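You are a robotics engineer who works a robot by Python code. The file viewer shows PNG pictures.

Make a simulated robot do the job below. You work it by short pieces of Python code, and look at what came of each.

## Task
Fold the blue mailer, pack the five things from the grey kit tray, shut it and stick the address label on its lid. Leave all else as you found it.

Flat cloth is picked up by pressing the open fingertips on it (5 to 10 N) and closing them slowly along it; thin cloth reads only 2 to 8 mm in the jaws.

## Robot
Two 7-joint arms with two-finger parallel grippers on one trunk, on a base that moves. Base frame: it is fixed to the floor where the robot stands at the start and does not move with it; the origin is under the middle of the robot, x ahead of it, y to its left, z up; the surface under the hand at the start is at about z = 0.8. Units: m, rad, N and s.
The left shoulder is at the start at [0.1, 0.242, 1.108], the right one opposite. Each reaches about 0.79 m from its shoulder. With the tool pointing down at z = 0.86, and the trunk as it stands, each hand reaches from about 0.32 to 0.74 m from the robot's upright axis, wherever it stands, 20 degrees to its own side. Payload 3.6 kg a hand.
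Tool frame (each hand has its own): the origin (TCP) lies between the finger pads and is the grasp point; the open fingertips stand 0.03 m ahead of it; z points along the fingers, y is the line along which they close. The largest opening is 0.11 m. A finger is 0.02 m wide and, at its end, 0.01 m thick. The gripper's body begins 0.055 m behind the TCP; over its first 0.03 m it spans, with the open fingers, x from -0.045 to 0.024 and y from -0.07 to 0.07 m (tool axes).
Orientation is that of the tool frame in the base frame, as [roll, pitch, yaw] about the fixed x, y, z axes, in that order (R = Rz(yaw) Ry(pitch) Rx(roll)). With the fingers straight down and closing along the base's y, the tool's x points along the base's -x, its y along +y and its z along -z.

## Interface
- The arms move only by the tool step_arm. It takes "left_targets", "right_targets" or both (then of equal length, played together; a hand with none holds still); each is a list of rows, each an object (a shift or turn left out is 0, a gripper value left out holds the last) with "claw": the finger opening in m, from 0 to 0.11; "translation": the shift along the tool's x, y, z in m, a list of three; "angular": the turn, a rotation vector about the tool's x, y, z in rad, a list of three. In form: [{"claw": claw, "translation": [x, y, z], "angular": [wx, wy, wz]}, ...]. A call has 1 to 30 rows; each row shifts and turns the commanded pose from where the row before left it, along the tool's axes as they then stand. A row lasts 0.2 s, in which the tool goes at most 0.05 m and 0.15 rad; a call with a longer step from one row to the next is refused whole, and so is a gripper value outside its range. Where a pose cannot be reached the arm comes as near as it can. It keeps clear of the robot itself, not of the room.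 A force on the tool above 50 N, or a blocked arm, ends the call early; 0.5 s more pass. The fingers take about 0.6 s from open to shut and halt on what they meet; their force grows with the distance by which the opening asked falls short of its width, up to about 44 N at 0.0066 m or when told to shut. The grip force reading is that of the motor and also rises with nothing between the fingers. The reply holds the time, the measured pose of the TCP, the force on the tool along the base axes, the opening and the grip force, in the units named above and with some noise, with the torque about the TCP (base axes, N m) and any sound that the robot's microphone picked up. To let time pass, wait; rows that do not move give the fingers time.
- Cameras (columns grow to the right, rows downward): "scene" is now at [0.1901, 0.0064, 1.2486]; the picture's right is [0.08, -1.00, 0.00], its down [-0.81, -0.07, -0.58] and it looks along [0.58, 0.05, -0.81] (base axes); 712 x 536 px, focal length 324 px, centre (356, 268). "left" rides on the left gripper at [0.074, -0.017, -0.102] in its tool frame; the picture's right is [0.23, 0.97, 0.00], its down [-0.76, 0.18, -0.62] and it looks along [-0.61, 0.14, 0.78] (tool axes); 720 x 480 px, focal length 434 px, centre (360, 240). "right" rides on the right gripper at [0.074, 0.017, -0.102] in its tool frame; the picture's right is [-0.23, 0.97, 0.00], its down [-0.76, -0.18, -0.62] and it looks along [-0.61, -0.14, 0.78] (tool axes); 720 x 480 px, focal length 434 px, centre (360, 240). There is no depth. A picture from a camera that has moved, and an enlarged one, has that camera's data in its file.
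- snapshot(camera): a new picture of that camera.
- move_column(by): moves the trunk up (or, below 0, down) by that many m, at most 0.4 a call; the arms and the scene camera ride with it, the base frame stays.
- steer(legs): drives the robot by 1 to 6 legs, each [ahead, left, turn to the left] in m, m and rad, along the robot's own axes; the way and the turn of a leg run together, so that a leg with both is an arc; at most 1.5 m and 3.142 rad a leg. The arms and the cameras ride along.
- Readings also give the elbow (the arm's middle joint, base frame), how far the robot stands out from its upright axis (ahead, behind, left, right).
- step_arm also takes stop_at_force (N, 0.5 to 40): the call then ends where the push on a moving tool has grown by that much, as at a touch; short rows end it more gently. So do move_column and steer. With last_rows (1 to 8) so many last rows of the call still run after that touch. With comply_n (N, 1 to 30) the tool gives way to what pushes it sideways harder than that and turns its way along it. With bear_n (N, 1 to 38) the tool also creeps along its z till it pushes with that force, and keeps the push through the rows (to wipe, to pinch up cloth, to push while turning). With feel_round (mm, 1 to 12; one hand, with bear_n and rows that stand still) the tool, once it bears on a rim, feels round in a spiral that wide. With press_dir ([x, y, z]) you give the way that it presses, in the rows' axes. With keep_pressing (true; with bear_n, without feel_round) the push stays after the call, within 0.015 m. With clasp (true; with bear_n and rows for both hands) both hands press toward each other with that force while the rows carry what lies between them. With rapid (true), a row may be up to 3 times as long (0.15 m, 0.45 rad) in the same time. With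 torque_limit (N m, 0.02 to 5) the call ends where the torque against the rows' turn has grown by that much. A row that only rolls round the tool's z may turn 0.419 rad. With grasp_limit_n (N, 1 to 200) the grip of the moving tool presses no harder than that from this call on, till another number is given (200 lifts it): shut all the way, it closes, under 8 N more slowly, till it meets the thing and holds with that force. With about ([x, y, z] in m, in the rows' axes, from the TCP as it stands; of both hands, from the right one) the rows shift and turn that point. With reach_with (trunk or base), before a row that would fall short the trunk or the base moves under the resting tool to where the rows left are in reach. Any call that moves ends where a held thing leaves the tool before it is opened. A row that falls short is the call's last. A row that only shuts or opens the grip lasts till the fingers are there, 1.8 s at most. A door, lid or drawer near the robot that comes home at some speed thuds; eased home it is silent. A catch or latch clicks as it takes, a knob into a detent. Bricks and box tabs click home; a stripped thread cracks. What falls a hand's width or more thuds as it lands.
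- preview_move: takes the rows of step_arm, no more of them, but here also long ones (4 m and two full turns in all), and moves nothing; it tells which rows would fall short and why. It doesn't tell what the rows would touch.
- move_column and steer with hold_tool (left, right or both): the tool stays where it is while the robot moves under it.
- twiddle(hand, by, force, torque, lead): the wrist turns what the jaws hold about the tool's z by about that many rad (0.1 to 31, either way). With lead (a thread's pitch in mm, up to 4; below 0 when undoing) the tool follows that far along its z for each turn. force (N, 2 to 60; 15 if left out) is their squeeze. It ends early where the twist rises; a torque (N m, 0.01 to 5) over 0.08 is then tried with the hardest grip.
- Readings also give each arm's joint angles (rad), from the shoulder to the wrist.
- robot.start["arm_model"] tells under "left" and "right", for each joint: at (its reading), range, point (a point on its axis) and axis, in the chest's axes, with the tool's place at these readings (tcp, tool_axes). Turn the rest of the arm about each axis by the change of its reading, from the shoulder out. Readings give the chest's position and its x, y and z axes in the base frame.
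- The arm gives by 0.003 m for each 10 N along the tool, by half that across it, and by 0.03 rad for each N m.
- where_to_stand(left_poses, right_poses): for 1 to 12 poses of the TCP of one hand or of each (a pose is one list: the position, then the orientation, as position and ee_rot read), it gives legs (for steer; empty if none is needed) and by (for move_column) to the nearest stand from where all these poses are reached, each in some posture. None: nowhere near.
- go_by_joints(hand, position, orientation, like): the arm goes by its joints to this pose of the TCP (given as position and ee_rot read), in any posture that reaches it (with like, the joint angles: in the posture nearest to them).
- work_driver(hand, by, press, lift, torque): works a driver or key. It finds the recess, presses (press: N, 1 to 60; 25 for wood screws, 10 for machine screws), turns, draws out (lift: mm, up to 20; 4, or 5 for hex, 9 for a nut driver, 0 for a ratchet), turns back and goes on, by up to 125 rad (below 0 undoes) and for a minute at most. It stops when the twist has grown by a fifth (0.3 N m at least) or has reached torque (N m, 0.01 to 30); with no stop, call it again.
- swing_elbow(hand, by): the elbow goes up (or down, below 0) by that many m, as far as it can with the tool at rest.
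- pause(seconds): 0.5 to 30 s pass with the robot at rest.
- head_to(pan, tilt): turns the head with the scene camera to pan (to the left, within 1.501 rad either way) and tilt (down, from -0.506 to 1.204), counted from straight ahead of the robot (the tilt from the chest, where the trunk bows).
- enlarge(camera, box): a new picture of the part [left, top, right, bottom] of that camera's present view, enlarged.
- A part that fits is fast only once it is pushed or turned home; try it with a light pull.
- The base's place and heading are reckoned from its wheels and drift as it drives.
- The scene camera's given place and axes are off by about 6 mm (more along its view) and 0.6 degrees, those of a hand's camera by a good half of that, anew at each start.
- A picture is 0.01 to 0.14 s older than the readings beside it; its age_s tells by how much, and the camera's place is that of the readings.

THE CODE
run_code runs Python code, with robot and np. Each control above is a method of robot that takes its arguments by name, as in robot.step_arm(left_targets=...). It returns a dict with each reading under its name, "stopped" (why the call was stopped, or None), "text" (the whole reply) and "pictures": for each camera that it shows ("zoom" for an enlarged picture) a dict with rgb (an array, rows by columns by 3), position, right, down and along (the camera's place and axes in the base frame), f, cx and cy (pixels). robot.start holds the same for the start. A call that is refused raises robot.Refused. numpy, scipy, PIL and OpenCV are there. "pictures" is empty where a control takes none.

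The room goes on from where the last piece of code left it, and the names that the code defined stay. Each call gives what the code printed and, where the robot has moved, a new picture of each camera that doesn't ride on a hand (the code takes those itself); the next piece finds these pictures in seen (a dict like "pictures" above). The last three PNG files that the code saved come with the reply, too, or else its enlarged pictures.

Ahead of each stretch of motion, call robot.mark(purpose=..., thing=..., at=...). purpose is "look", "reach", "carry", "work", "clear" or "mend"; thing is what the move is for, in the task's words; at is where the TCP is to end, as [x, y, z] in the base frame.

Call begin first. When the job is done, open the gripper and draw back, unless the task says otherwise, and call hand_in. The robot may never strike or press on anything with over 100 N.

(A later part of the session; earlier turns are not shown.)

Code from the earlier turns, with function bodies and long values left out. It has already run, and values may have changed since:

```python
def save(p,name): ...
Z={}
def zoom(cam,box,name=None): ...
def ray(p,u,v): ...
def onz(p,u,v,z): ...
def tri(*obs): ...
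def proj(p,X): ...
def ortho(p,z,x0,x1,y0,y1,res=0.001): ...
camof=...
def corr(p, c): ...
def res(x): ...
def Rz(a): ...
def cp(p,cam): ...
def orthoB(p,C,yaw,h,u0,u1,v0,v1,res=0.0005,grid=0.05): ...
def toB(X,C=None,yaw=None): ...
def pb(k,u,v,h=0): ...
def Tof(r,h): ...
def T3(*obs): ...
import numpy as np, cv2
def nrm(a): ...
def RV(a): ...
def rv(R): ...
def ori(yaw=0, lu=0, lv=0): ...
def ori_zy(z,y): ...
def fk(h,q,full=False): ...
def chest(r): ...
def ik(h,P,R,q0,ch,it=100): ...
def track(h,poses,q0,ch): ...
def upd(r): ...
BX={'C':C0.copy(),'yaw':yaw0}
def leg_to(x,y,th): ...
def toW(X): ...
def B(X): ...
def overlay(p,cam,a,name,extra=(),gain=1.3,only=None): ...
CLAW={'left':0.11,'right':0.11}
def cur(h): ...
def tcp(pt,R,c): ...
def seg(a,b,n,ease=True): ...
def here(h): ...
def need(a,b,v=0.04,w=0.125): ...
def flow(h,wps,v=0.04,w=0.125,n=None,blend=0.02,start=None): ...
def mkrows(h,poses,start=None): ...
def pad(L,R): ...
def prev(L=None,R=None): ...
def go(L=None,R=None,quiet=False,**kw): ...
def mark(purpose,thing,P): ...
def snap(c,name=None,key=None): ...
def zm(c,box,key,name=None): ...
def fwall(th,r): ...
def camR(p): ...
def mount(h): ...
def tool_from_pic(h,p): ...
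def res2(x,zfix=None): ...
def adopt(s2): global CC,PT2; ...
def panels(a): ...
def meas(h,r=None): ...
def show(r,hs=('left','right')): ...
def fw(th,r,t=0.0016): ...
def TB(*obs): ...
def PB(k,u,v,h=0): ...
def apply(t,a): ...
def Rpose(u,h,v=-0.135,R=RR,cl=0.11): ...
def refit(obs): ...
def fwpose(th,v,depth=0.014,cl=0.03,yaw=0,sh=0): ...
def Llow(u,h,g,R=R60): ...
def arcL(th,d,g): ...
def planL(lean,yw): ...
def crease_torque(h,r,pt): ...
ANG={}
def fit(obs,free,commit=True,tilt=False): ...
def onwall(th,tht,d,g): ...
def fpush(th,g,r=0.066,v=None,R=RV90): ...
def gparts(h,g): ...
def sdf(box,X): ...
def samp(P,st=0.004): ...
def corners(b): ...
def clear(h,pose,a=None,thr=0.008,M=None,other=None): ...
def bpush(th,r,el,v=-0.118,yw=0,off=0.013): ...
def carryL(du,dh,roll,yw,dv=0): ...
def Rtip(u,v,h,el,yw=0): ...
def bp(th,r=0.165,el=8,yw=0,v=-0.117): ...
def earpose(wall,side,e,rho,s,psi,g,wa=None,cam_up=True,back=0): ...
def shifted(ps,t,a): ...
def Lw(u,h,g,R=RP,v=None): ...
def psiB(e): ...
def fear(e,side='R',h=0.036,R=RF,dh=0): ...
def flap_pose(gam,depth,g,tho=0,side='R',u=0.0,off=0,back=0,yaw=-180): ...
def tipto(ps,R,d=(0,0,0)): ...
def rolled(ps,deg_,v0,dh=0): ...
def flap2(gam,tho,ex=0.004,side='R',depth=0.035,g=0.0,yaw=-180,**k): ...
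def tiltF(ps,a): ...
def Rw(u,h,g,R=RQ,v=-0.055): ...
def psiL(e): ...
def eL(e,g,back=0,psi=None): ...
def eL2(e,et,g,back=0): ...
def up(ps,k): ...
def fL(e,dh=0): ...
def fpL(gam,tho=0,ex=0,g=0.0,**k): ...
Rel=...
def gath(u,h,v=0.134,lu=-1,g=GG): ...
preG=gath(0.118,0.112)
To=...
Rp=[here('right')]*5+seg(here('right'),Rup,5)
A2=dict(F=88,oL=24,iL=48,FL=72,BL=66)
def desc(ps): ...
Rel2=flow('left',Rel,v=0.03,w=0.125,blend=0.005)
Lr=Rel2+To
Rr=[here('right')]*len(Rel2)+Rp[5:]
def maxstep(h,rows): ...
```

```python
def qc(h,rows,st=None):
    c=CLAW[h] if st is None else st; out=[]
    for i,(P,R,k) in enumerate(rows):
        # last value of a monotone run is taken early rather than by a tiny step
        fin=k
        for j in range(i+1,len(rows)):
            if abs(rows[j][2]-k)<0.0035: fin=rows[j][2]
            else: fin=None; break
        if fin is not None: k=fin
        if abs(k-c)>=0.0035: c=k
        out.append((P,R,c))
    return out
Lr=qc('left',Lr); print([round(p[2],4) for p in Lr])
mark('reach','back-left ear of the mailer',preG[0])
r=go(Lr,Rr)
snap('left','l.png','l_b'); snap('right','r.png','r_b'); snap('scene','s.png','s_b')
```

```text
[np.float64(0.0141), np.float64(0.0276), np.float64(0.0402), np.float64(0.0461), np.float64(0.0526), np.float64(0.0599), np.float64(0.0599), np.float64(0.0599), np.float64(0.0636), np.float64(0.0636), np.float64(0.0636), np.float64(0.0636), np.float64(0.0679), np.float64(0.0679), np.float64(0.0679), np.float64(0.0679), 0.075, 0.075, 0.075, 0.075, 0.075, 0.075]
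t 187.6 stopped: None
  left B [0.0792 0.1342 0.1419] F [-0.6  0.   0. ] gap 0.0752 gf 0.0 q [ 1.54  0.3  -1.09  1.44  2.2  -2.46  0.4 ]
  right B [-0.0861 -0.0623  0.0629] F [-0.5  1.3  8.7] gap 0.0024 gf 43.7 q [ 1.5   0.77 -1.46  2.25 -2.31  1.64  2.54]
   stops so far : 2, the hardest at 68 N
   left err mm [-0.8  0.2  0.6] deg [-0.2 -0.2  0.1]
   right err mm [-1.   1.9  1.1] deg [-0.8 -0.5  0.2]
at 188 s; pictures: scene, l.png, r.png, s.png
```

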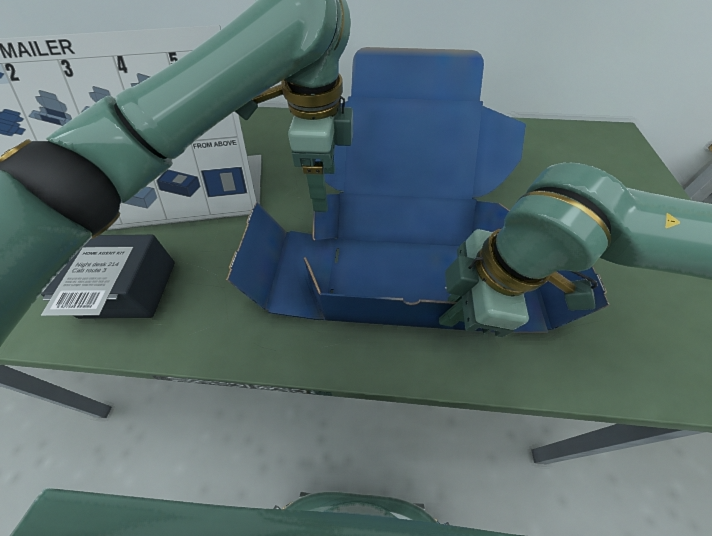

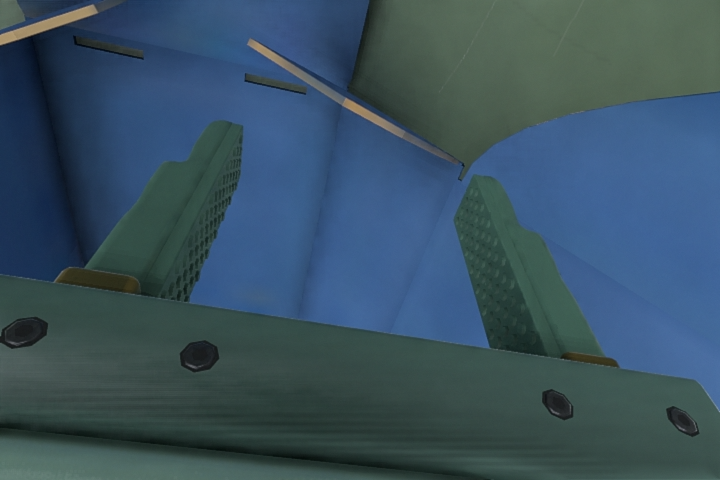

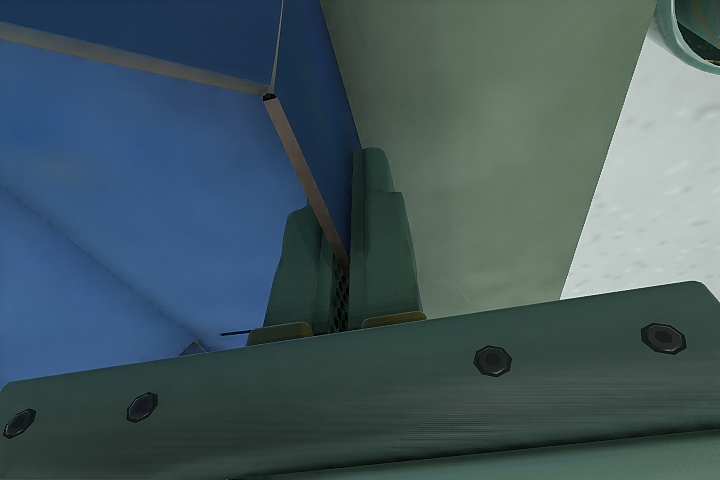

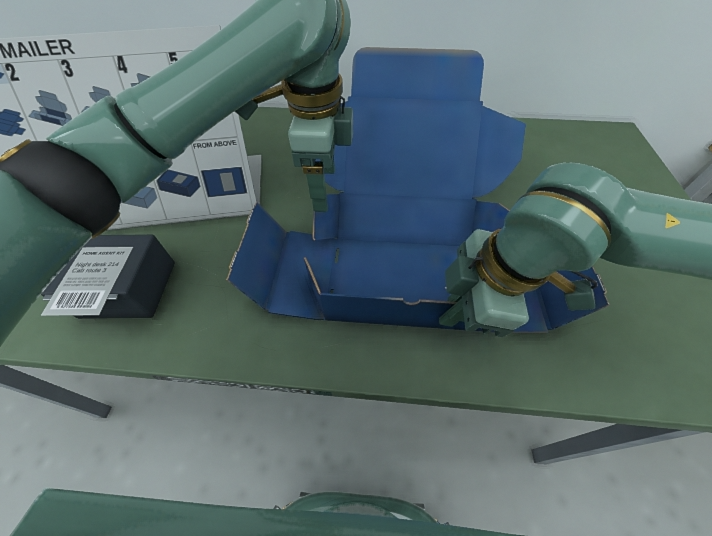

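```python
ANG.update(A2)
pn=panels(ANG)
for k,v in pn.items(): print(k, np.round(v,4).tolist())
print(type(Z['l_b']), camof if not callable(camof) else 'fn')
overlay(Z['l_b'],'left',ANG,'ol.png'); overlay(Z['s_b'],'scene',ANG,'os.png')
```

```text
base [[0.0816, 0.1229, 0.0], [0.0816, -0.1229, 0.0], [-0.0816, -0.1229, 0.0], [-0.0816, 0.1229, 0.0]]
slot11 [[0.0262, 0.1143, 0.0], [0.0262, 0.1188, 0.0], [0.06, 0.1188, 0.0], [0.06, 0.1143, 0.0]]
slot1-1 [[-0.0262, 0.1143, 0.0], [-0.0262, 0.1188, 0.0], [-0.06, 0.1188, 0.0], [-0.06, 0.1143, 0.0]]
slot-11 [[0.0262, -0.1143, 0.0], [0.0262, -0.1188, 0.0], [0.06, -0.1188, 0.0], [0.06, -0.1143, 0.0]]
slot-1-1 [[-0.0262, -0.1143, 0.0], [-0.0262, -0.1188, 0.0], [-0.06, -0.1188, 0.0], [-0.06, -0.1143, 0.0]]
F [[-0.0816, 0.1199, 0.0], [-0.0844, 0.1199, 0.0815], [-0.0844, -0.1199, 0.0815], [-0.0816, -0.1199, 0.0]]
FL [[-0.0817, 0.1199, 0.004], [-0.0089, 0.1436, 0.0065], [-0.011, 0.1436, 0.0672], [-0.0341, 0.1362, 0.0778], [-0.0844, 0.1199, 0.0796]]
FR [[-0.0817, -0.1199, 0.004], [-0.0089, -0.1436, 0.0065], [-0.011, -0.1436, 0.0672], [-0.0341, -0.1362, 0.0778], [-0.0844, -0.1199, 0.0796]]
B [[0.0816, 0.1199, 0.0], [0.1393, 0.1199, 0.0577], [0.1393, -0.1199, 0.0577], [0.0816, -0.1199, 0.0]]
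BL [[0.0844, 0.1199, 0.0028], [0.0349, 0.1511, 0.0523], [0.0778, 0.1511, 0.0952], [0.1013, 0.1413, 0.0879], [0.1379, 0.1199, 0.0563]]
BR [[0.0844, -0.1199, 0.0028], [0.0349, -0.1511, 0.0523], [0.0778, -0.1511, 0.0952], [0.1013, -0.1413, 0.0879], [0.1379, -0.1199, 0.0563]]
lid [[0.1393, 0.1124, 0.0577], [0.2492, 0.1124, 0.1715], [0.2492, -0.1124, 0.1715], [0.1393, -0.1124, 0.0577]]
tuck [[0.2492, 0.1075, 0.1715], [0.2948, 0.1065, 0.2187], [0.3024, 0.0955, 0.2266], [0.3024, -0.0955, 0.2266], [0.2948, -0.1065, 0.2187], [0.2492, -0.1075, 0.1715]]
wL [[0.1414, 0.1124, 0.0598], [0.1434, 0.1294, 0.062], [0.1517, 0.1492, 0.0706], [0.169, 0.1692, 0.0885], [0.1877, 0.1851, 0.1078], [0.2264, 0.1851, 0.1479], [0.2457, 0.1124, 0.1679]]
wR [[0.1414, -0.1124, 0.0598], [0.1434, -0.1294, 0.062], [0.1517, -0.1492, 0.0706], [0.169, -0.1692, 0.0885], [0.1877, -0.1851, 0.1078], [0.2264, -0.1851, 0.1479], [0.2457, -0.1124, 0.1679]]
oL [[0.0826, 0.1229, 0.0], [0.0826, 0.199, 0.0339], [-0.0826, 0.199, 0.0339], [-0.0826, 0.1229, 0.0]]
iL [[0.0786, 0.2032, 0.0385], [0.0756, 0.2278, 0.1145], [-0.0756, 0.2278, 0.1145], [-0.0786, 0.2032, 0.0385]]
oR [[0.0826, -0.1229, 0.0], [0.0826, -0.2001, 0.0312], [-0.0826, -0.2001, 0.0312], [-0.0826, -0.1229, 0.0]]
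iR [[0.0786, -0.2046, 0.0356], [0.0756, -0.2358, 0.1091], [-0.0756, -0.2358, 0.1091], [-0.0786, -0.2046, 0.0356]]
<class 'dict'> {'m': 'scene', 'm1': 'scene', 'm2': 'scene', 'm3': 'scene', 'm4': 'scene', 'r1': 'right', 'r2': 'right', 'r3': 'right', 'l1': 'left', 'l2': 'left', 'p': 'scene', 't': 'scene', 'c': 'scene', 'S': 'scene', 'L': 'left', 'R': 'right', 'left1': 'left', 'right1': 'right', 'n1': 'scene', 'left2': 'left', 'right2': 'right', 'r4': 'right', 'r5': 'right', 'l4': 'left', 'l5': 'left', 'l6': 'left', 'n2': 'scene', 'r6': 'right', 'n3': 'scene', 'r7': 'right', 'n4': 'scene', 'n5': 'scene', 'r8': 'right', 'n6': 'scene', 'r9': 'right', 'n7': 'scene', 'n8': 'scene', 'n9': 'scene', 'left3': 'left', 'l7': 'left', 'l8': 'left', 'left5': 'left', 'left6': 'left', 'right6': 'right', 'right7': 'right', 'left7': 'left', 'left8': 'left', 'n10': 'scene', 'right8': 'right', 'right9': 'right', 'S2': 'scene', 'left9': 'left', 's_a': 'scene', 'l_a': 'left', 'r_a': 'right', 'l_b': 'left', 'r_b': 'right', 's_b': 'scene'}
at 188 s; pictures: ol.png, os.png
```

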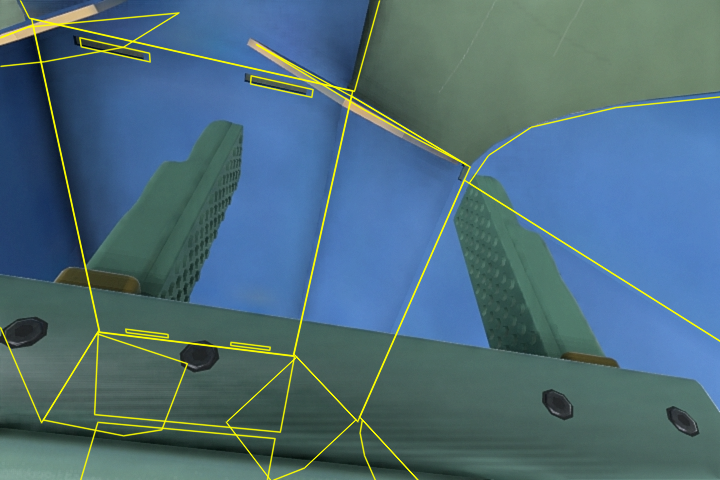

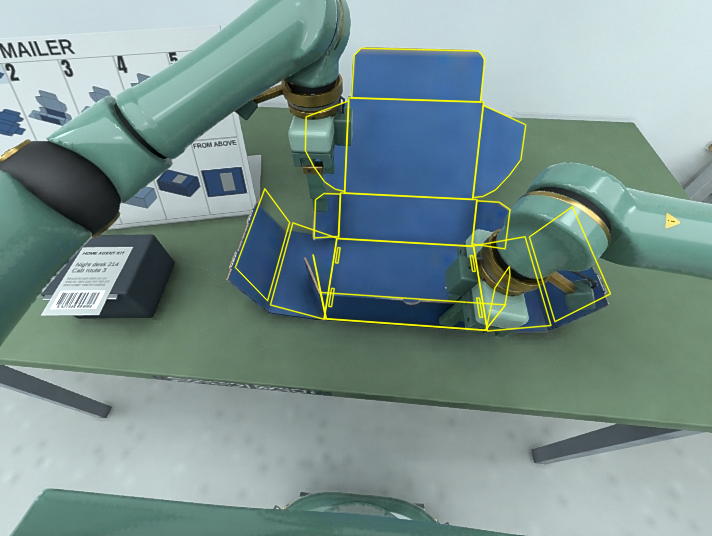

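```python
zm('left',[0,0,330,220],'zl1','z1.png'); zm('left',[220,0,550,220],'zl2','z2.png'); zm('scene',[210,170,410,330],'zs1','z3.png')
```

```text
at 188 s; pictures: z1.png, z2.png, z3.png
```

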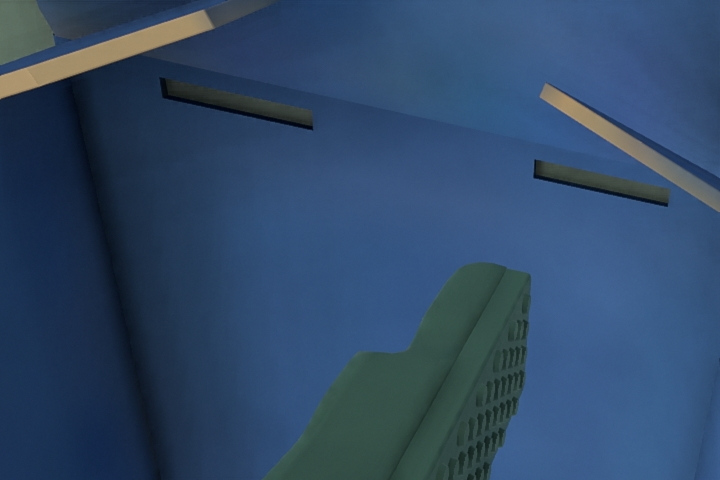

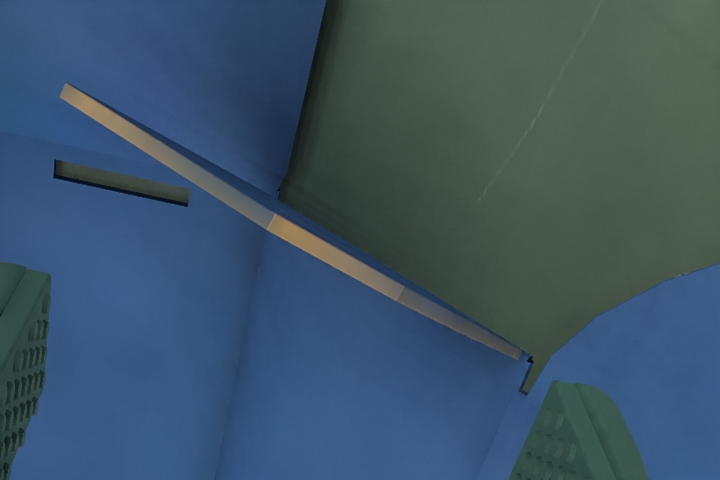

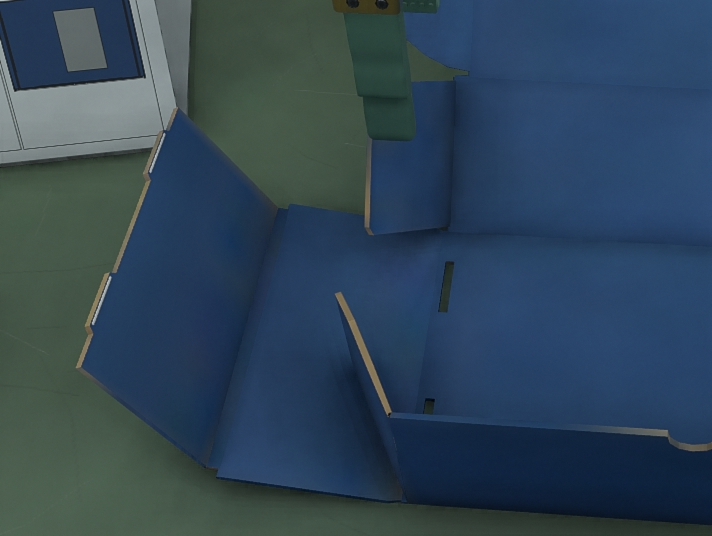

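```python
obs=[('zl1',313,130,'slot1-1',0),('zl1',312,111,'slot1-1',1),('zl1',160,78,'slot1-1',2),('zl1',162,97,'slot1-1',3),
('zl1',533,178,'slot11',0),('zl1',535,159,'slot11',1),('zl1',669,188,'slot11',2),('zl1',668,207,'slot11',3),
('zl1',540,96,'BL',2),('zl2',268,229,'BL',3),('zl2',517,360,'BL',4),('zl1',214,28,'FL',2),('zl1',37,86,'FL',3),
('zs1',290,205,'oL',1),('zs1',217,477,'oL',2),('zs1',178,108,'iL',1),('zs1',85,368,'iL',2),('zs1',392,412,'F',1),('zs1',343,293,'FL',2),
('s_b',360,48,'tuck',2),('s_b',477,51,'tuck',3),('s_b',525,124,'wR',5),('s_b',481,101,'lid',2),('s_b',447,303,'F',2)][:-1]
BX0=dict(BX); ANG0=dict(ANG)
print(fit(obs,['F','B','BL','FL','oL','iL','lid'],commit=False))
print(BX,ANG)
```

```text
{'x': -1.4, 'y': 0.5, 'yaw': 0.8, 'F': 87.7, 'B': 63.5, 'BL': 59.0, 'FL': 64.5, 'oL': 9.6, 'iL': 56.0, 'lid': -21.9} res px [ 0.6  0.5  1.7  2.6  2.2  1.1  2.4  3.4 74.4  4.  70.5  3.   6.6  2.8  2.9  2.5  1.2  4.7  2.7  2.9  0.5  2.   2.2]
{'x': np.float64(-1.4416162546865756), 'y': np.float64(0.5247969866777628), 'yaw': np.float64(0.792517412152326), 'F': np.float64(87.72999900311908), 'B': np.float64(63.51151612273256), 'BL': np.float64(59.0391458570422), 'FL': np.float64(64.484075945138), 'oL': np.float64(9.585274847845719), 'iL': np.float64(56.04260842687265), 'lid': np.float64(-21.85719074433144)}
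{'C': array([ 0.4958, -0.188 ,  0.8026]), 'yaw': np.float64(-0.2523494205503374)} {'F': 88, 'FL': 72, 'FR': 72, 'B': 45, 'lid': 1, 'BR': 66, 'BL': 66, 'wL': 0, 'wR': 0, 'oR': 22, 'iR': 45, 'oL': 24, 'iL': 48}
at 188 s; pictures: none, as the robot has not moved
```

```python
obs=[o for o in obs if o[3]!='BL']+[('zl1',540,96,'BL',1),('zl2',268,229,'BL',2),('zl2',398,301,'BL',3),('zl2',517,360,'BL',4)]
print(fit(obs,['F','B','BL','FL','oL','iL','lid'],commit=True))
print(BX,ANG)
ANG['oR']=9; ANG['iR']=55; ANG['FR']=65
overlay(Z['l_b'],'left',ANG,'ol.png'); overlay(Z['s_b'],'scene',ANG,'os.png')
print(desc(here('left')),desc(here('right')))
```

```text
{'x': -2.7, 'y': 0.2, 'yaw': 0.1, 'F': 87.5, 'B': 46.5, 'BL': 67.0, 'FL': 64.3, 'oL': 8.6, 'iL': 56.1, 'lid': -1.0} res px [0.7 0.6 0.7 1.  0.6 1.5 2.8 0.4 3.2 6.4 2.  2.1 2.2 3.3 6.  2.6 0.5 0.8 0.9 2.3 7.8 4.3 4.6 5.3]
{'x': np.float64(-2.7099441880381225), 'y': np.float64(0.20043554969523522), 'yaw': np.float64(0.1423181215134638), 'F': np.float64(87.51665168105181), 'B': np.float64(46.52683761588468), 'BL': np.float64(66.977390691724), 'FL': np.float64(64.34059052649698), 'oL': np.float64(8.566692033487923), 'iL': np.float64(56.111760328532625), 'lid': np.float64(-1.0356985346834815)}
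{'C': array([ 0.4932, -0.1872,  0.8026]), 'yaw': np.float64(-0.24986550074467406)} {'F': np.float64(87.51665168105181), 'FL': np.float64(64.34059052649698), 'FR': 72, 'B': np.float64(46.52683761588468), 'lid': np.float64(-1.0356985346834815), 'BR': 66, 'BL': np.float64(66.977390691724), 'wL': 0, 'wR': 0, 'oR': 22, 'iR': 45, 'oL': np.float64(8.566692033487923), 'iL': np.float64(56.111760328532625)}
P=[0.083  0.1336 0.1413] z=[ 0.017 -0.    -1.   ] y=[ 1.    -0.002  0.017] c=0.075 P=[-0.0826 -0.0643  0.0618] z=[ 0.034  0.259 -0.965] y=[-0.999  0.002 -0.035] c=0.0
at 188 s; pictures: ol.png, os.png
```

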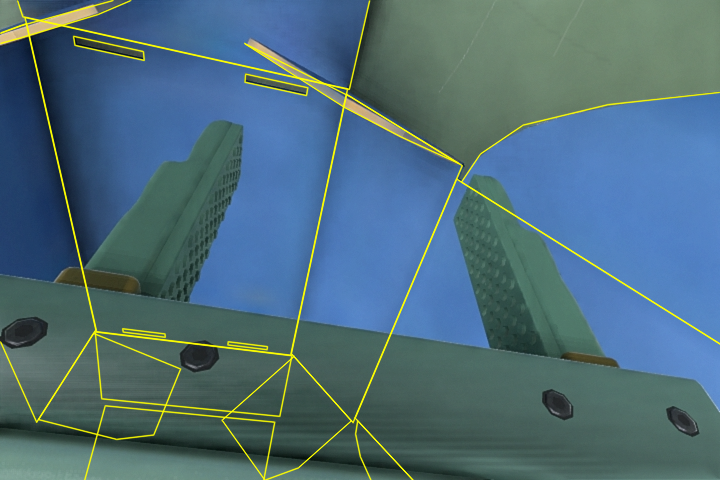

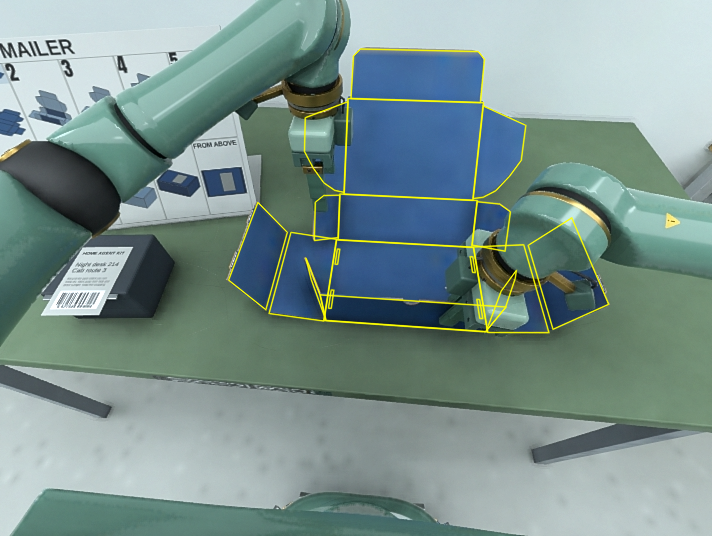

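```python
def earpt(b,rho=0.048,al=66):
    s=0.0796-(0.0796-0.0762)*rho/0.053; q=rho*np.sin(np.radians(al)); b=np.radians(b)
    return 0.0816+s*np.cos(b)-q*np.sin(b), s*np.sin(b)+q*np.cos(b)
print(np.round(panels(dict(ANG,B=90))['BL'],4))
def Lg(b,dh=0,du=0,v=0.136,g=None,rho=0.048):
    u,h=earpt(b,rho)
    if g is None: g=min(0.11,2*u)
    return gath(u+du,h+dh,v=v,lu=0,g=g)
for b in (46.5,55,65,72,78,82,85,88): print(b,np.round(earpt(b),4),desc(Lg(b)))
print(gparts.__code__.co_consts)
W=[Lg(46.5,dh=0.012,du=0.008),Lg(46.5,dh=0.002,du=0.002)]+[Lg(b) for b in (50,55,60,65,70,74,78)]
for p,b in zip(W,(46.5,46.5,50,55,60,65,70,74,78)):
    print(b,clear('left',p,dict(ANG,B=b),0.01,other=here('right')))
```

```text
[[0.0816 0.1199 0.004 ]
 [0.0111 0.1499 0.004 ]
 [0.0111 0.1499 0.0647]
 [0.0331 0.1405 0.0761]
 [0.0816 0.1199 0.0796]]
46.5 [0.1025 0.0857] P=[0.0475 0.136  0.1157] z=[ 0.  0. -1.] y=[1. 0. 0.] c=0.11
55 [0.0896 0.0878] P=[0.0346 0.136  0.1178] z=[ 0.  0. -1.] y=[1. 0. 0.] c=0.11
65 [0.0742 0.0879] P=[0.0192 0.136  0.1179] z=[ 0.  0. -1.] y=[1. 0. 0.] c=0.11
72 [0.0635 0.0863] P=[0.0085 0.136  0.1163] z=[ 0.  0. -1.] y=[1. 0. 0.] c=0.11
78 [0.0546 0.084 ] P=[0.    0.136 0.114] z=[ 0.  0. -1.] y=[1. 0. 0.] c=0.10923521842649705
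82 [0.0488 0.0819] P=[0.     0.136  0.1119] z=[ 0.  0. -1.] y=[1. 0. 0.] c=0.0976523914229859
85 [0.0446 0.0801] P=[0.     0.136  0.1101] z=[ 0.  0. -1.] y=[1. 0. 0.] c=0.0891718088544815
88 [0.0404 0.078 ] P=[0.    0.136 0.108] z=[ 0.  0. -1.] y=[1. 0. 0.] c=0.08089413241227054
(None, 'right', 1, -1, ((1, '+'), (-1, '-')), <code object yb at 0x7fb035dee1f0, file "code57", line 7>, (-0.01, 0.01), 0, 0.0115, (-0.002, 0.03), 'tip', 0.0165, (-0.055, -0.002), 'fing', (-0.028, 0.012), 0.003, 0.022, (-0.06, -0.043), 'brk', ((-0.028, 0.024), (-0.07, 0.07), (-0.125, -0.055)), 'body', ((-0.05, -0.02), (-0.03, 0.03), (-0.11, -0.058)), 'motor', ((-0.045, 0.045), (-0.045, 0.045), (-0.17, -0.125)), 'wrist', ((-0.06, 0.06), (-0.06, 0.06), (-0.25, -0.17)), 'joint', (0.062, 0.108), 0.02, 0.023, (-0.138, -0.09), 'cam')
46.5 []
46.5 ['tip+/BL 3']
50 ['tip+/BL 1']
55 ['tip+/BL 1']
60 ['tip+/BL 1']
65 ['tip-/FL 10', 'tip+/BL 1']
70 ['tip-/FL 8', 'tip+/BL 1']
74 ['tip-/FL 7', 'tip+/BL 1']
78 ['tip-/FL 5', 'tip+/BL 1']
at 188 s; pictures: none, as the robot has not moved
```

```python
rows=seg(here('left'),W[0],3)+[W[1]]+[Lg(b,g=0.11) for b in (50,56,62,68,73,76.5,78)]
rows=[(p[0],p[1],0.11) for p in rows]
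print(maxstep('left',rows))
mark('work','back wall of the mailer (raise by its ear)',rows[-1][0])
r=go(rows,None)
snap('left','l.png','l_c'); snap('scene','s.png','s_c')
```

```text
[0.013 0.007]
t 190.3 stopped: None
  left B [0.0009 0.1367 0.1144] F [0.3 0.6 3.4] gap 0.1099 gf 0.1 q [ 1.49  0.44 -1.19  1.83  2.24 -2.38  0.62]
   stops so far : 2, the hardest at 68 N
   left err mm [1.3 0.7 0.5] deg [ 0.1 -0.5 -0. ]
at 190 s; pictures: scene, l.png, s.png
```

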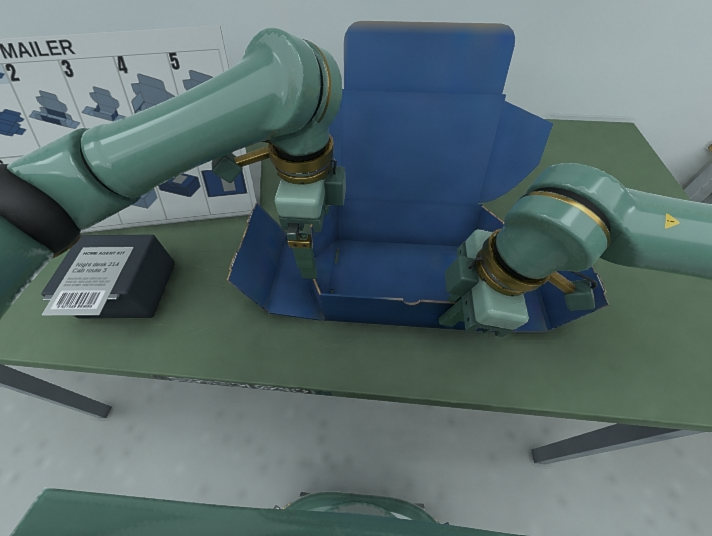

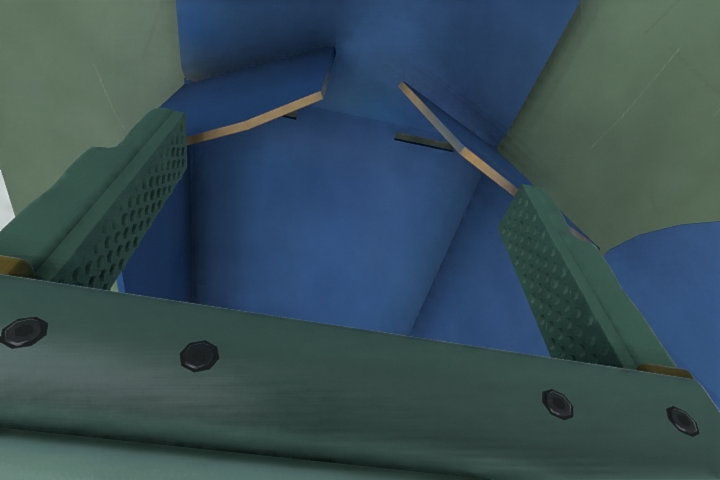

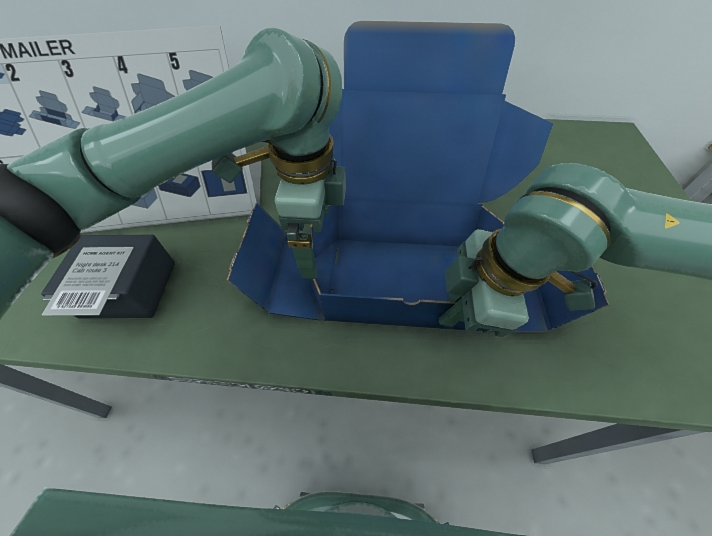

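```python
obs=[('l_c',399,86,'BL',1),('l_c',459,152,'BL',2),('l_c',332,50,'FL',1),('l_c',323,97,'FL',2),('l_c',247,130,'FL',3),
('l_c',394,139,'slot11',0),('l_c',396,132,'slot11',1),('l_c',296,120,'slot1-1',0),('l_c',600,251,'B',1),
('s_c',355,22,'tuck',2),('s_c',506,24,'tuck',3),('s_c',553,121,'wR',5),('s_c',503,94,'lid',2)]
ANG['B']=72
print(fit(obs,['B','BL','FL','lid'],commit=False))
f=fit(obs,['B','BL','FL','lid'],commit=False); a=dict(ANG,**{k:f[k] for k in ('B','BL','FL','lid')})
overlay(Z['l_c'],'left',a,'ol.png'); overlay(Z['s_c'],'scene',a,'os.png')
zm('left',[420,120,660,280],'zl3','z1.png')
```

```text
{'x': 2.0, 'y': 0.2, 'yaw': 0.5, 'B': 73.5, 'BL': 66.2, 'FL': 63.5, 'lid': -3.6} res px [3.1 1.9 2.6 2.5 3.1 1.6 1.1 0.5 2.  3.5 0.2 3.6 0.7]
{'x': np.float64(1.9877417558756925), 'y': np.float64(0.23056537925505946), 'yaw': np.float64(0.4609036853192208), 'B': np.float64(73.54853106281456), 'BL': np.float64(66.23898933313089), 'FL': np.float64(63.527789614454086), 'lid': np.float64(-3.6134667361176973)}
{'x': 2.0, 'y': 0.2, 'yaw': 0.5, 'B': 73.5, 'BL': 66.2, 'FL': 63.5, 'lid': -3.6} res px [3.1 1.9 2.6 2.5 3.1 1.6 1.1 0.5 2.  3.5 0.2 3.6 0.7]
at 190 s; pictures: ol.png, os.png, z1.png
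```

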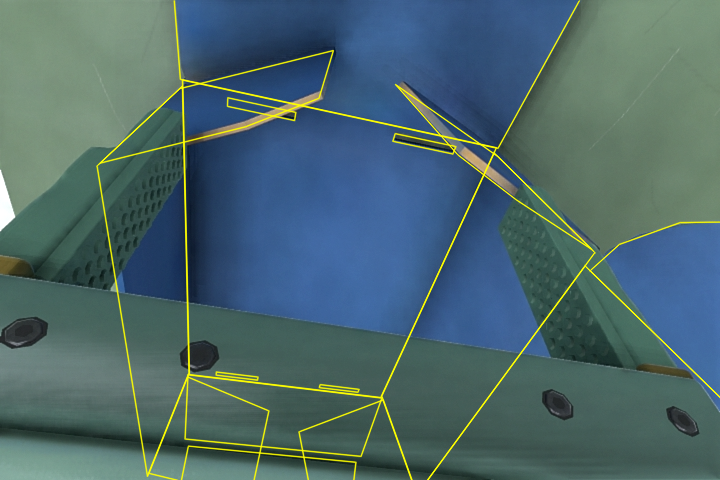

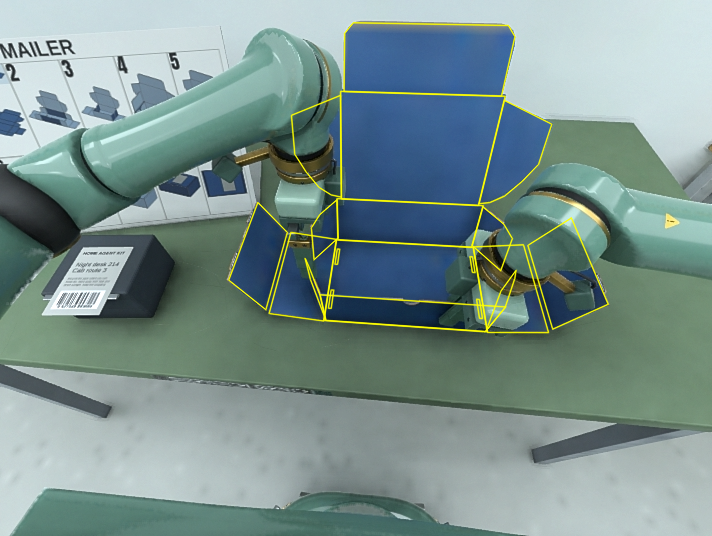

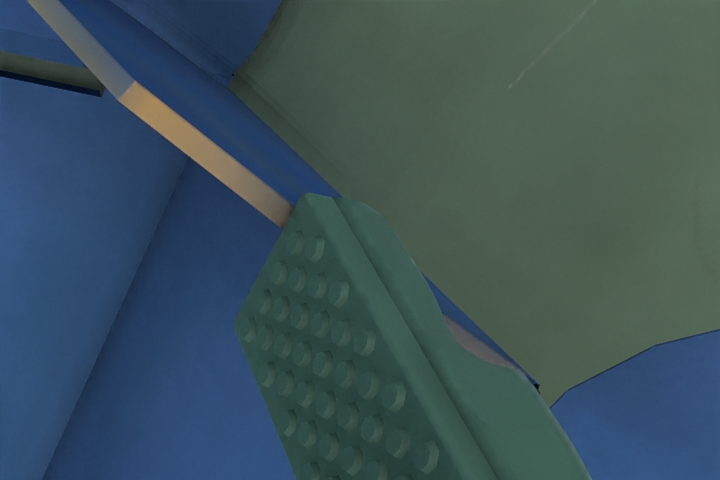

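```python
ANG.update(B=73.5,BL=66.2,FL=63.5,lid=-3.6)
def rollp(v,h,lean,g,u=-0.006,lu=-11,side='R',yaw=None):
    # v,h: inner fingertip (pad side); lean: degrees outward
    s=-1 if side=='R' else 1
    if yaw is None: yaw=-180
    R=ori(yaw,lu,s*lean)
    yin=R[:,1]*(1 if R[1,1]*(-s)>0 else -1)   # tool y direction pointing inward
    P=np.array([u,v,h])-0.03*R[:,2]-yin*g/2
    return (P,R,g)
P0,R0,_=here('right')
w0=(P0+np.array([-0.004,0,0])-0.004*R0[:,2],R0,0.04)
w1=(P0+np.array([-0.012,0,0])-0.065*R0[:,2],ori(-265,-4,-15),0.045)
w2=(np.array([-0.07,-0.15,0.178]),ori(-232,-7,-15),0.06)
w3=(np.array([-0.03,-0.25,0.172]),ori(-198,-10,-24),0.08)
w4=rollp(-0.26,0.10,40,0.08)
RA=qc('right',[w0]+flow('right',[w1,w2,w3,w4],v=0.035,w=0.125,blend=0.02,start=w0))
print(len(RA),maxstep('right',RA))
A3=dict(ANG,F=75,B=77,oR=32,iR=56,FR=66)
for p in RA: print(desc(p),clear('right',p,A3,0.012,other=here('left')),clear('right',p,dict(A3,oR=9),0.012))
plan=[rollp(-0.21,0.10,40,0.08),rollp(-0.173,0.108,40,0.08),rollp(-0.133,0.093,40,0.075),rollp(-0.133,0.093,40,0.05),rollp(-0.10,0.088,20,0.05),rollp(-0.075,0.075,0,0.05),rollp(-0.08,0.053,0,0.045),rollp(-0.105,0.025,0,0.02),rollp(-0.116,0.023,0,0.009)]
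A4=dict(ANG,F=88,B=88,oR=90,iR=180,FR=90,BR=90)
for p in plan: print(desc(p),[c for c in clear('right',p,A4,0.015,other=here('left')) if 'oR' not in c and 'iR' not in c])
print(prev(None,RA))
print(prev(None,[RA[-1]]+plan))
```

```text
17 [0.027 0.124]
P=[-0.0867 -0.0653  0.0657] z=[ 0.034  0.259 -0.965] y=[-0.999  0.002 -0.035] c=0.04 ['tip+/F 7', 'fing+/F 4', 'cam/iR 12'] ['tip+/F 7', 'fing+/F 4']
P=[-0.0907 -0.0716  0.0892] z=[ 0.048  0.258 -0.965] y=[-0.998 -0.025 -0.057] c=0.04 ['tip+/F 7', 'fing+/F 12'] ['tip+/F 7', 'fing+/F 12']
P=[-0.0946 -0.0788  0.114 ] z=[ 0.064  0.258 -0.964] y=[-0.995 -0.055 -0.081] c=0.04419390507404828 ['tip+/F 11'] ['tip+/F 11']
P=[-0.0936 -0.0893  0.1309] z=[ 0.076  0.257 -0.964] y=[-0.985 -0.131 -0.112] c=0.04419390507404828 [] []
P=[-0.0884 -0.1026  0.1413] z=[ 0.086  0.255 -0.963] y=[-0.961 -0.234 -0.148] c=0.04968660795487366 [] []
P=[-0.083  -0.1165  0.152 ] z=[ 0.097  0.254 -0.962] y=[-0.923 -0.338 -0.182] c=0.04968660795487366 [] []
P=[-0.0774 -0.1309  0.1632] z=[ 0.108  0.254 -0.961] y=[-0.871 -0.442 -0.214] c=0.055834660671490566 [] []
P=[-0.0716 -0.1458  0.174 ] z=[ 0.119  0.256 -0.959] y=[-0.805 -0.541 -0.244] c=0.055834660671490566 [] []
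P=[-0.0641 -0.1646  0.1771] z=[ 0.135  0.276 -0.952] y=[-0.726 -0.627 -0.285] c=0.06292991956589981 [] []
P=[-0.0557 -0.1856  0.1759] z=[ 0.151  0.305 -0.94 ] y=[-0.635 -0.699 -0.329] c=0.06712642456350917 ['tip+/iR 6'] []
P=[-0.0474 -0.2064  0.1746] z=[ 0.162  0.335 -0.928] y=[-0.536 -0.76  -0.368] c=0.07127913994375218 [] []
P=[-0.0393 -0.2267  0.1734] z=[ 0.17   0.365 -0.915] y=[-0.432 -0.807 -0.402] c=0.07534427608926246 [] []
P=[-0.0317 -0.2463  0.1702] z=[ 0.173  0.395 -0.902] y=[-0.324 -0.842 -0.431] c=0.08 [] []
P=[-0.0257 -0.2641  0.1542] z=[ 0.185  0.457 -0.87 ] y=[-0.234 -0.839 -0.491] c=0.08 [] []
P=[-0.0206 -0.2805  0.1335] z=[ 0.193  0.522 -0.831] y=[-0.15  -0.821 -0.551] c=0.08 [] []
P=[-0.016  -0.2958  0.1143] z=[ 0.194  0.58  -0.791] y=[-0.072 -0.796 -0.602] c=0.08 [] []
P=[-0.0117 -0.3096  0.0968] z=[ 0.191  0.631 -0.752] y=[ 0.    -0.766 -0.643] c=0.08 [] []
P=[-0.0117 -0.2596  0.0968] z=[ 0.191  0.631 -0.752] y=[ 0.    -0.766 -0.643] c=0.08 []
P=[-0.0117 -0.2226  0.1048] z=[ 0.191  0.631 -0.752] y=[ 0.    -0.766 -0.643] c=0.08 []
P=[-0.0117 -0.1807  0.0915] z=[ 0.191  0.631 -0.752] y=[ 0.    -0.766 -0.643] c=0.075 []
P=[-0.0117 -0.1711  0.0995] z=[ 0.191  0.631 -0.752] y=[ 0.    -0.766 -0.643] c=0.05 []
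P=[-0.0117 -0.1336  0.1071] z=[ 0.191  0.336 -0.922] y=[ 0.    -0.94  -0.342] c=0.05 []
P=[-0.0117 -0.1     0.1044] z=[ 0.191  0.    -0.982] y=[ 0. -1.  0.] c=0.05 ['tip+/FR 5', 'tip+/BR 11']
P=[-0.0117 -0.1025  0.0824] z=[ 0.191  0.    -0.982] y=[ 0. -1.  0.] c=0.045 ['tip+/FR 5', 'fing+/FR 10', 'tip+/BR 6']
P=[-0.0117 -0.115   0.0544] z=[ 0.191  0.    -0.982] y=[ 0. -1.  0.] c=0.02 ['tip+/FR 5', 'fing+/FR 5', 'tip-/FR 15', 'fing-/FR 15', 'tip+/BR 6', 'fing+/BR 11']
P=[-0.0117 -0.1205  0.0524] z=[ 0.191  0.    -0.982] y=[ 0. -1.  0.] c=0.009 ['tip+/FR 5', 'fing+/FR 5', 'brk+/FR 14', 'tip-/FR 4', 'fing-/FR 4', 'brk-/FR 13', 'tip+/BR 6', 'fing+/BR 11', 'tip-/BR 4', 'fing-/BR 10']
preview: 17 rows: every row is in reach
True
preview: 10 rows: every row is in reach
True
at 190 s; pictures: scene
```

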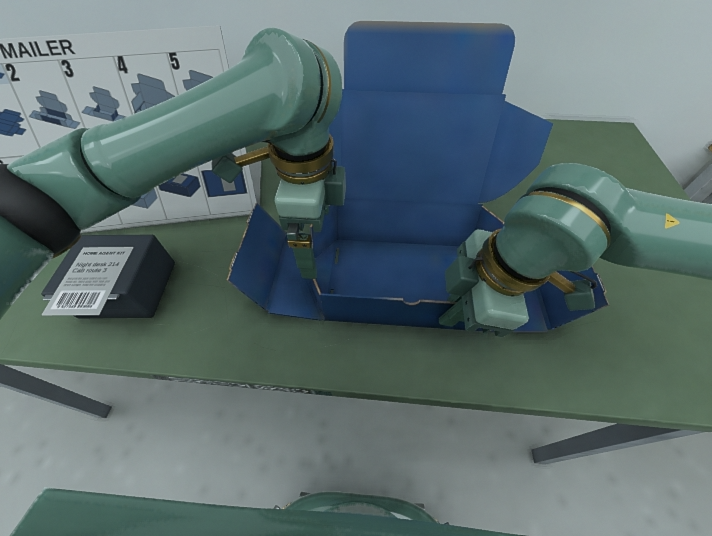

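```python
w2=(np.array([-0.07,-0.15,0.186]),ori(-232,-7,-15),0.06)
w3=(np.array([-0.03,-0.25,0.180]),ori(-198,-10,-24),0.08)
RA=qc('right',[w0]+flow('right',[w1,w2,w3,w4],v=0.035,w=0.125,blend=0.02,start=w0))
Lh=here('left'); Lh=(Lh[0]+np.array([0,0.0005,-0.002]),Lh[1],0.11)
mark('reach','right side flap of the mailer',w4[0])
r=go([Lh],RA)
snap('left','l.png','l_d'); snap('right','r.png','r_d'); snap('scene',None,'s_d')
```

```text
t 194.7 stopped: None
  left B [-0.0002  0.1373  0.115 ] F [-0.6  1.5  6.9] gap 0.1098 gf 0.0 q [ 1.49  0.44 -1.2   1.83  2.24 -2.38  0.62]
  right B [-0.0104 -0.3075  0.0962] F [0.3 0.3 0.3] gap 0.08 gf 0.0 q [ 1.47  1.46 -1.42  1.83 -1.33  1.2  -0.12]
   stops so far : 2, the hardest at 68 N
   left err mm [0.1 0.8 3. ] deg [ 0.2 -0.7  0.2]
   right err mm [ 1.3  2.  -0.6] deg [-0.  -0.3  0.2]
at 195 s; pictures: scene, l.png, r.png
```

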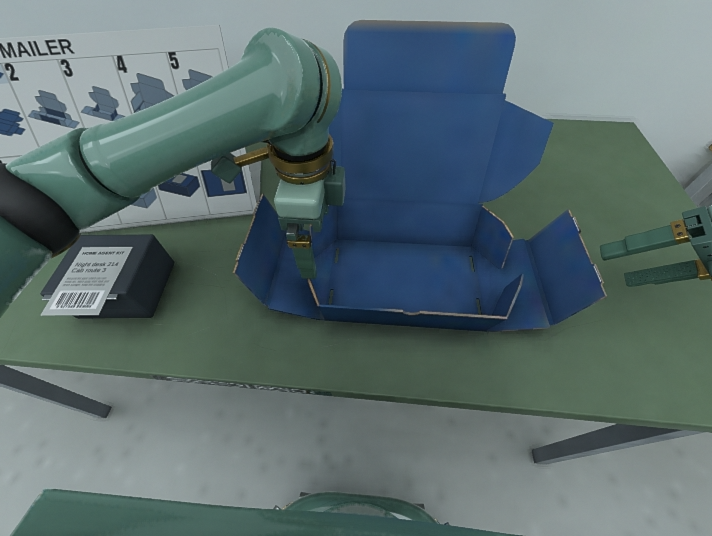

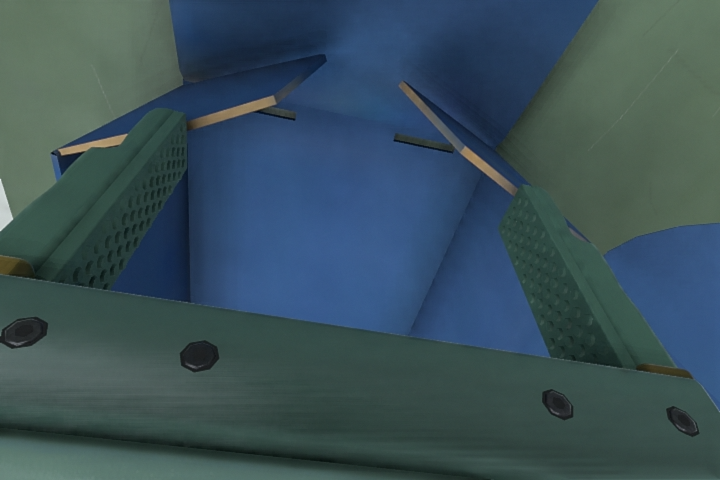

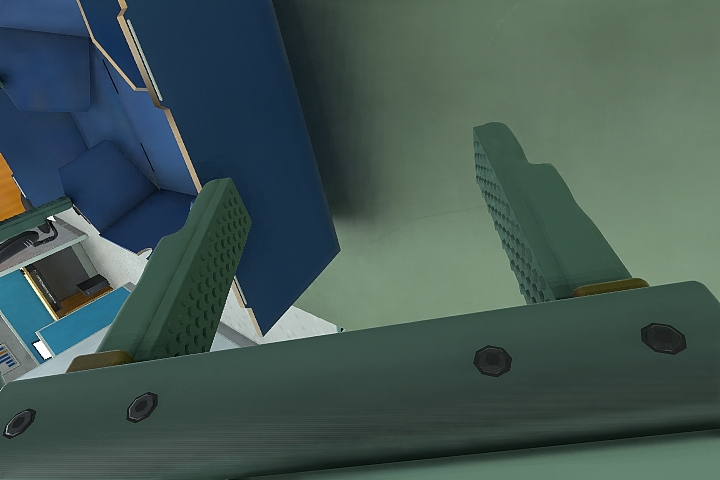

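```python
zm('scene',[440,180,640,340],'zs2','z1.png')
a=dict(ANG,F=74,oR=18,iR=54,oL=18)
overlay(Z['r_d'],'right',a,'or.png'); overlay(Z['zs2'],'scene',a,'os.png')
```

```text
at 195 s; pictures: z1.png, or.png, os.png
```

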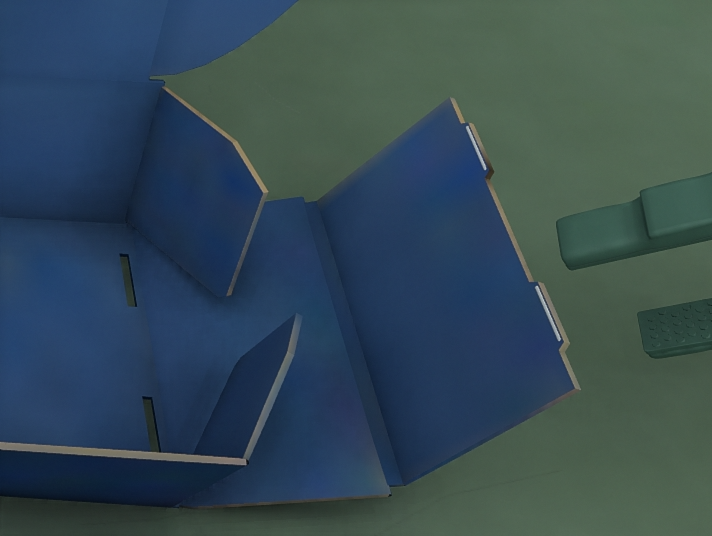

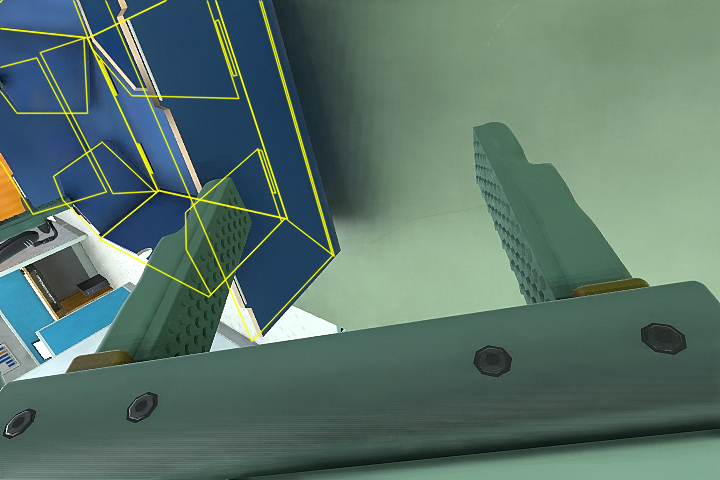

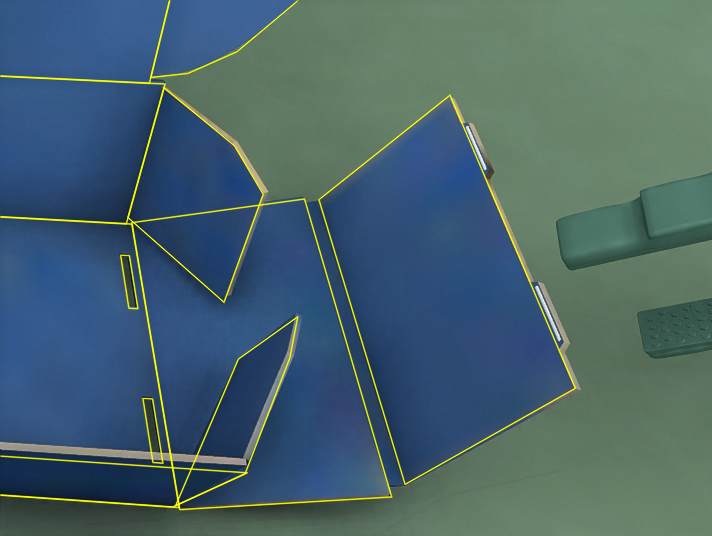

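```python
ANG.update(F=76.5,oR=18,iR=54,oL=18,FR=66,BR=65)
def wallp(th,g,depth,side='R',off=0.0,**k):
    t=np.radians(th); s=-1 if side=='R' else 1
    L=0.0845-depth
    w=0.123+L*np.cos(t)+(0.0015+off)*np.sin(t); h=-0.001+L*np.sin(t)-(0.0015+off)*np.cos(t)
    return rollp(s*(w-g*np.sin(t)),h+g*np.cos(t),90-th,g,side=side,**k)
RB=[rollp(-0.243,0.092,41,0.08),rollp(-0.226,0.089,42,0.08),rollp(-0.208,0.093,43,0.08),rollp(-0.189,0.096,44,0.08),rollp(-0.170,0.094,45,0.08),
    rollp(-0.155,0.089,45,0.08),rollp(-0.144,0.083,45,0.08),rollp(-0.138,0.086,44,0.072),rollp(-0.133,0.090,43,0.066),wallp(49,0.06,0.012)]
print(maxstep('right',RB))
for p in RB: print(desc(p),[c for c in clear('right',p,ANG,0.008,other=here('left')) if 'oR' not in c and 'iR' not in c])
mark('work','right side wall of the mailer (fold up)',RB[-1][0])
r=go(None,RB)
snap('right','r.png','r_e'); zm('scene',[440,180,640,340],'zs3','z1.png')
```

```text
[0.019 0.035]
P=[-0.0117 -0.2925  0.088 ] z=[ 0.191  0.644 -0.741] y=[ 0.    -0.755 -0.656] c=0.08 []
P=[-0.0117 -0.2754  0.0841] z=[ 0.191  0.657 -0.729] y=[ 0.    -0.743 -0.669] c=0.08 []
P=[-0.0117 -0.2573  0.0873] z=[ 0.191  0.669 -0.718] y=[ 0.    -0.731 -0.682] c=0.08 []
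P=[-0.0117 -0.2382  0.0894] z=[ 0.191  0.682 -0.706] y=[ 0.    -0.719 -0.695] c=0.08 []
P=[-0.0117 -0.2191  0.0865] z=[ 0.191  0.694 -0.694] y=[ 0.    -0.707 -0.707] c=0.08 []
P=[-0.0117 -0.2041  0.0815] z=[ 0.191  0.694 -0.694] y=[ 0.    -0.707 -0.707] c=0.08 []
P=[-0.0117 -0.1931  0.0755] z=[ 0.191  0.694 -0.694] y=[ 0.    -0.707 -0.707] c=0.08 []
P=[-0.0117 -0.1844  0.0822] z=[ 0.191  0.682 -0.706] y=[ 0.    -0.719 -0.695] c=0.072 []
P=[-0.0117 -0.1772  0.089 ] z=[ 0.191  0.669 -0.718] y=[ 0.    -0.731 -0.682] c=0.066 []
P=[-0.0117 -0.1684  0.0946] z=[ 0.191  0.644 -0.741] y=[ 0.    -0.755 -0.656] c=0.06 []
t 197.2 stopped: None
  right B [-0.0126 -0.1667  0.0933] F [ 0.9 -1.7  1.5] gap 0.0599 gf 0.3 q [ 1.55  1.24 -1.53  2.08 -1.57  0.93  0.49]
   stops so far : 2, the hardest at 68 N
   right err mm [-0.9  1.7 -1.3] deg [ 0.1 -0.1 -0.1]
at 197 s; pictures: scene, r.png, z1.png
```

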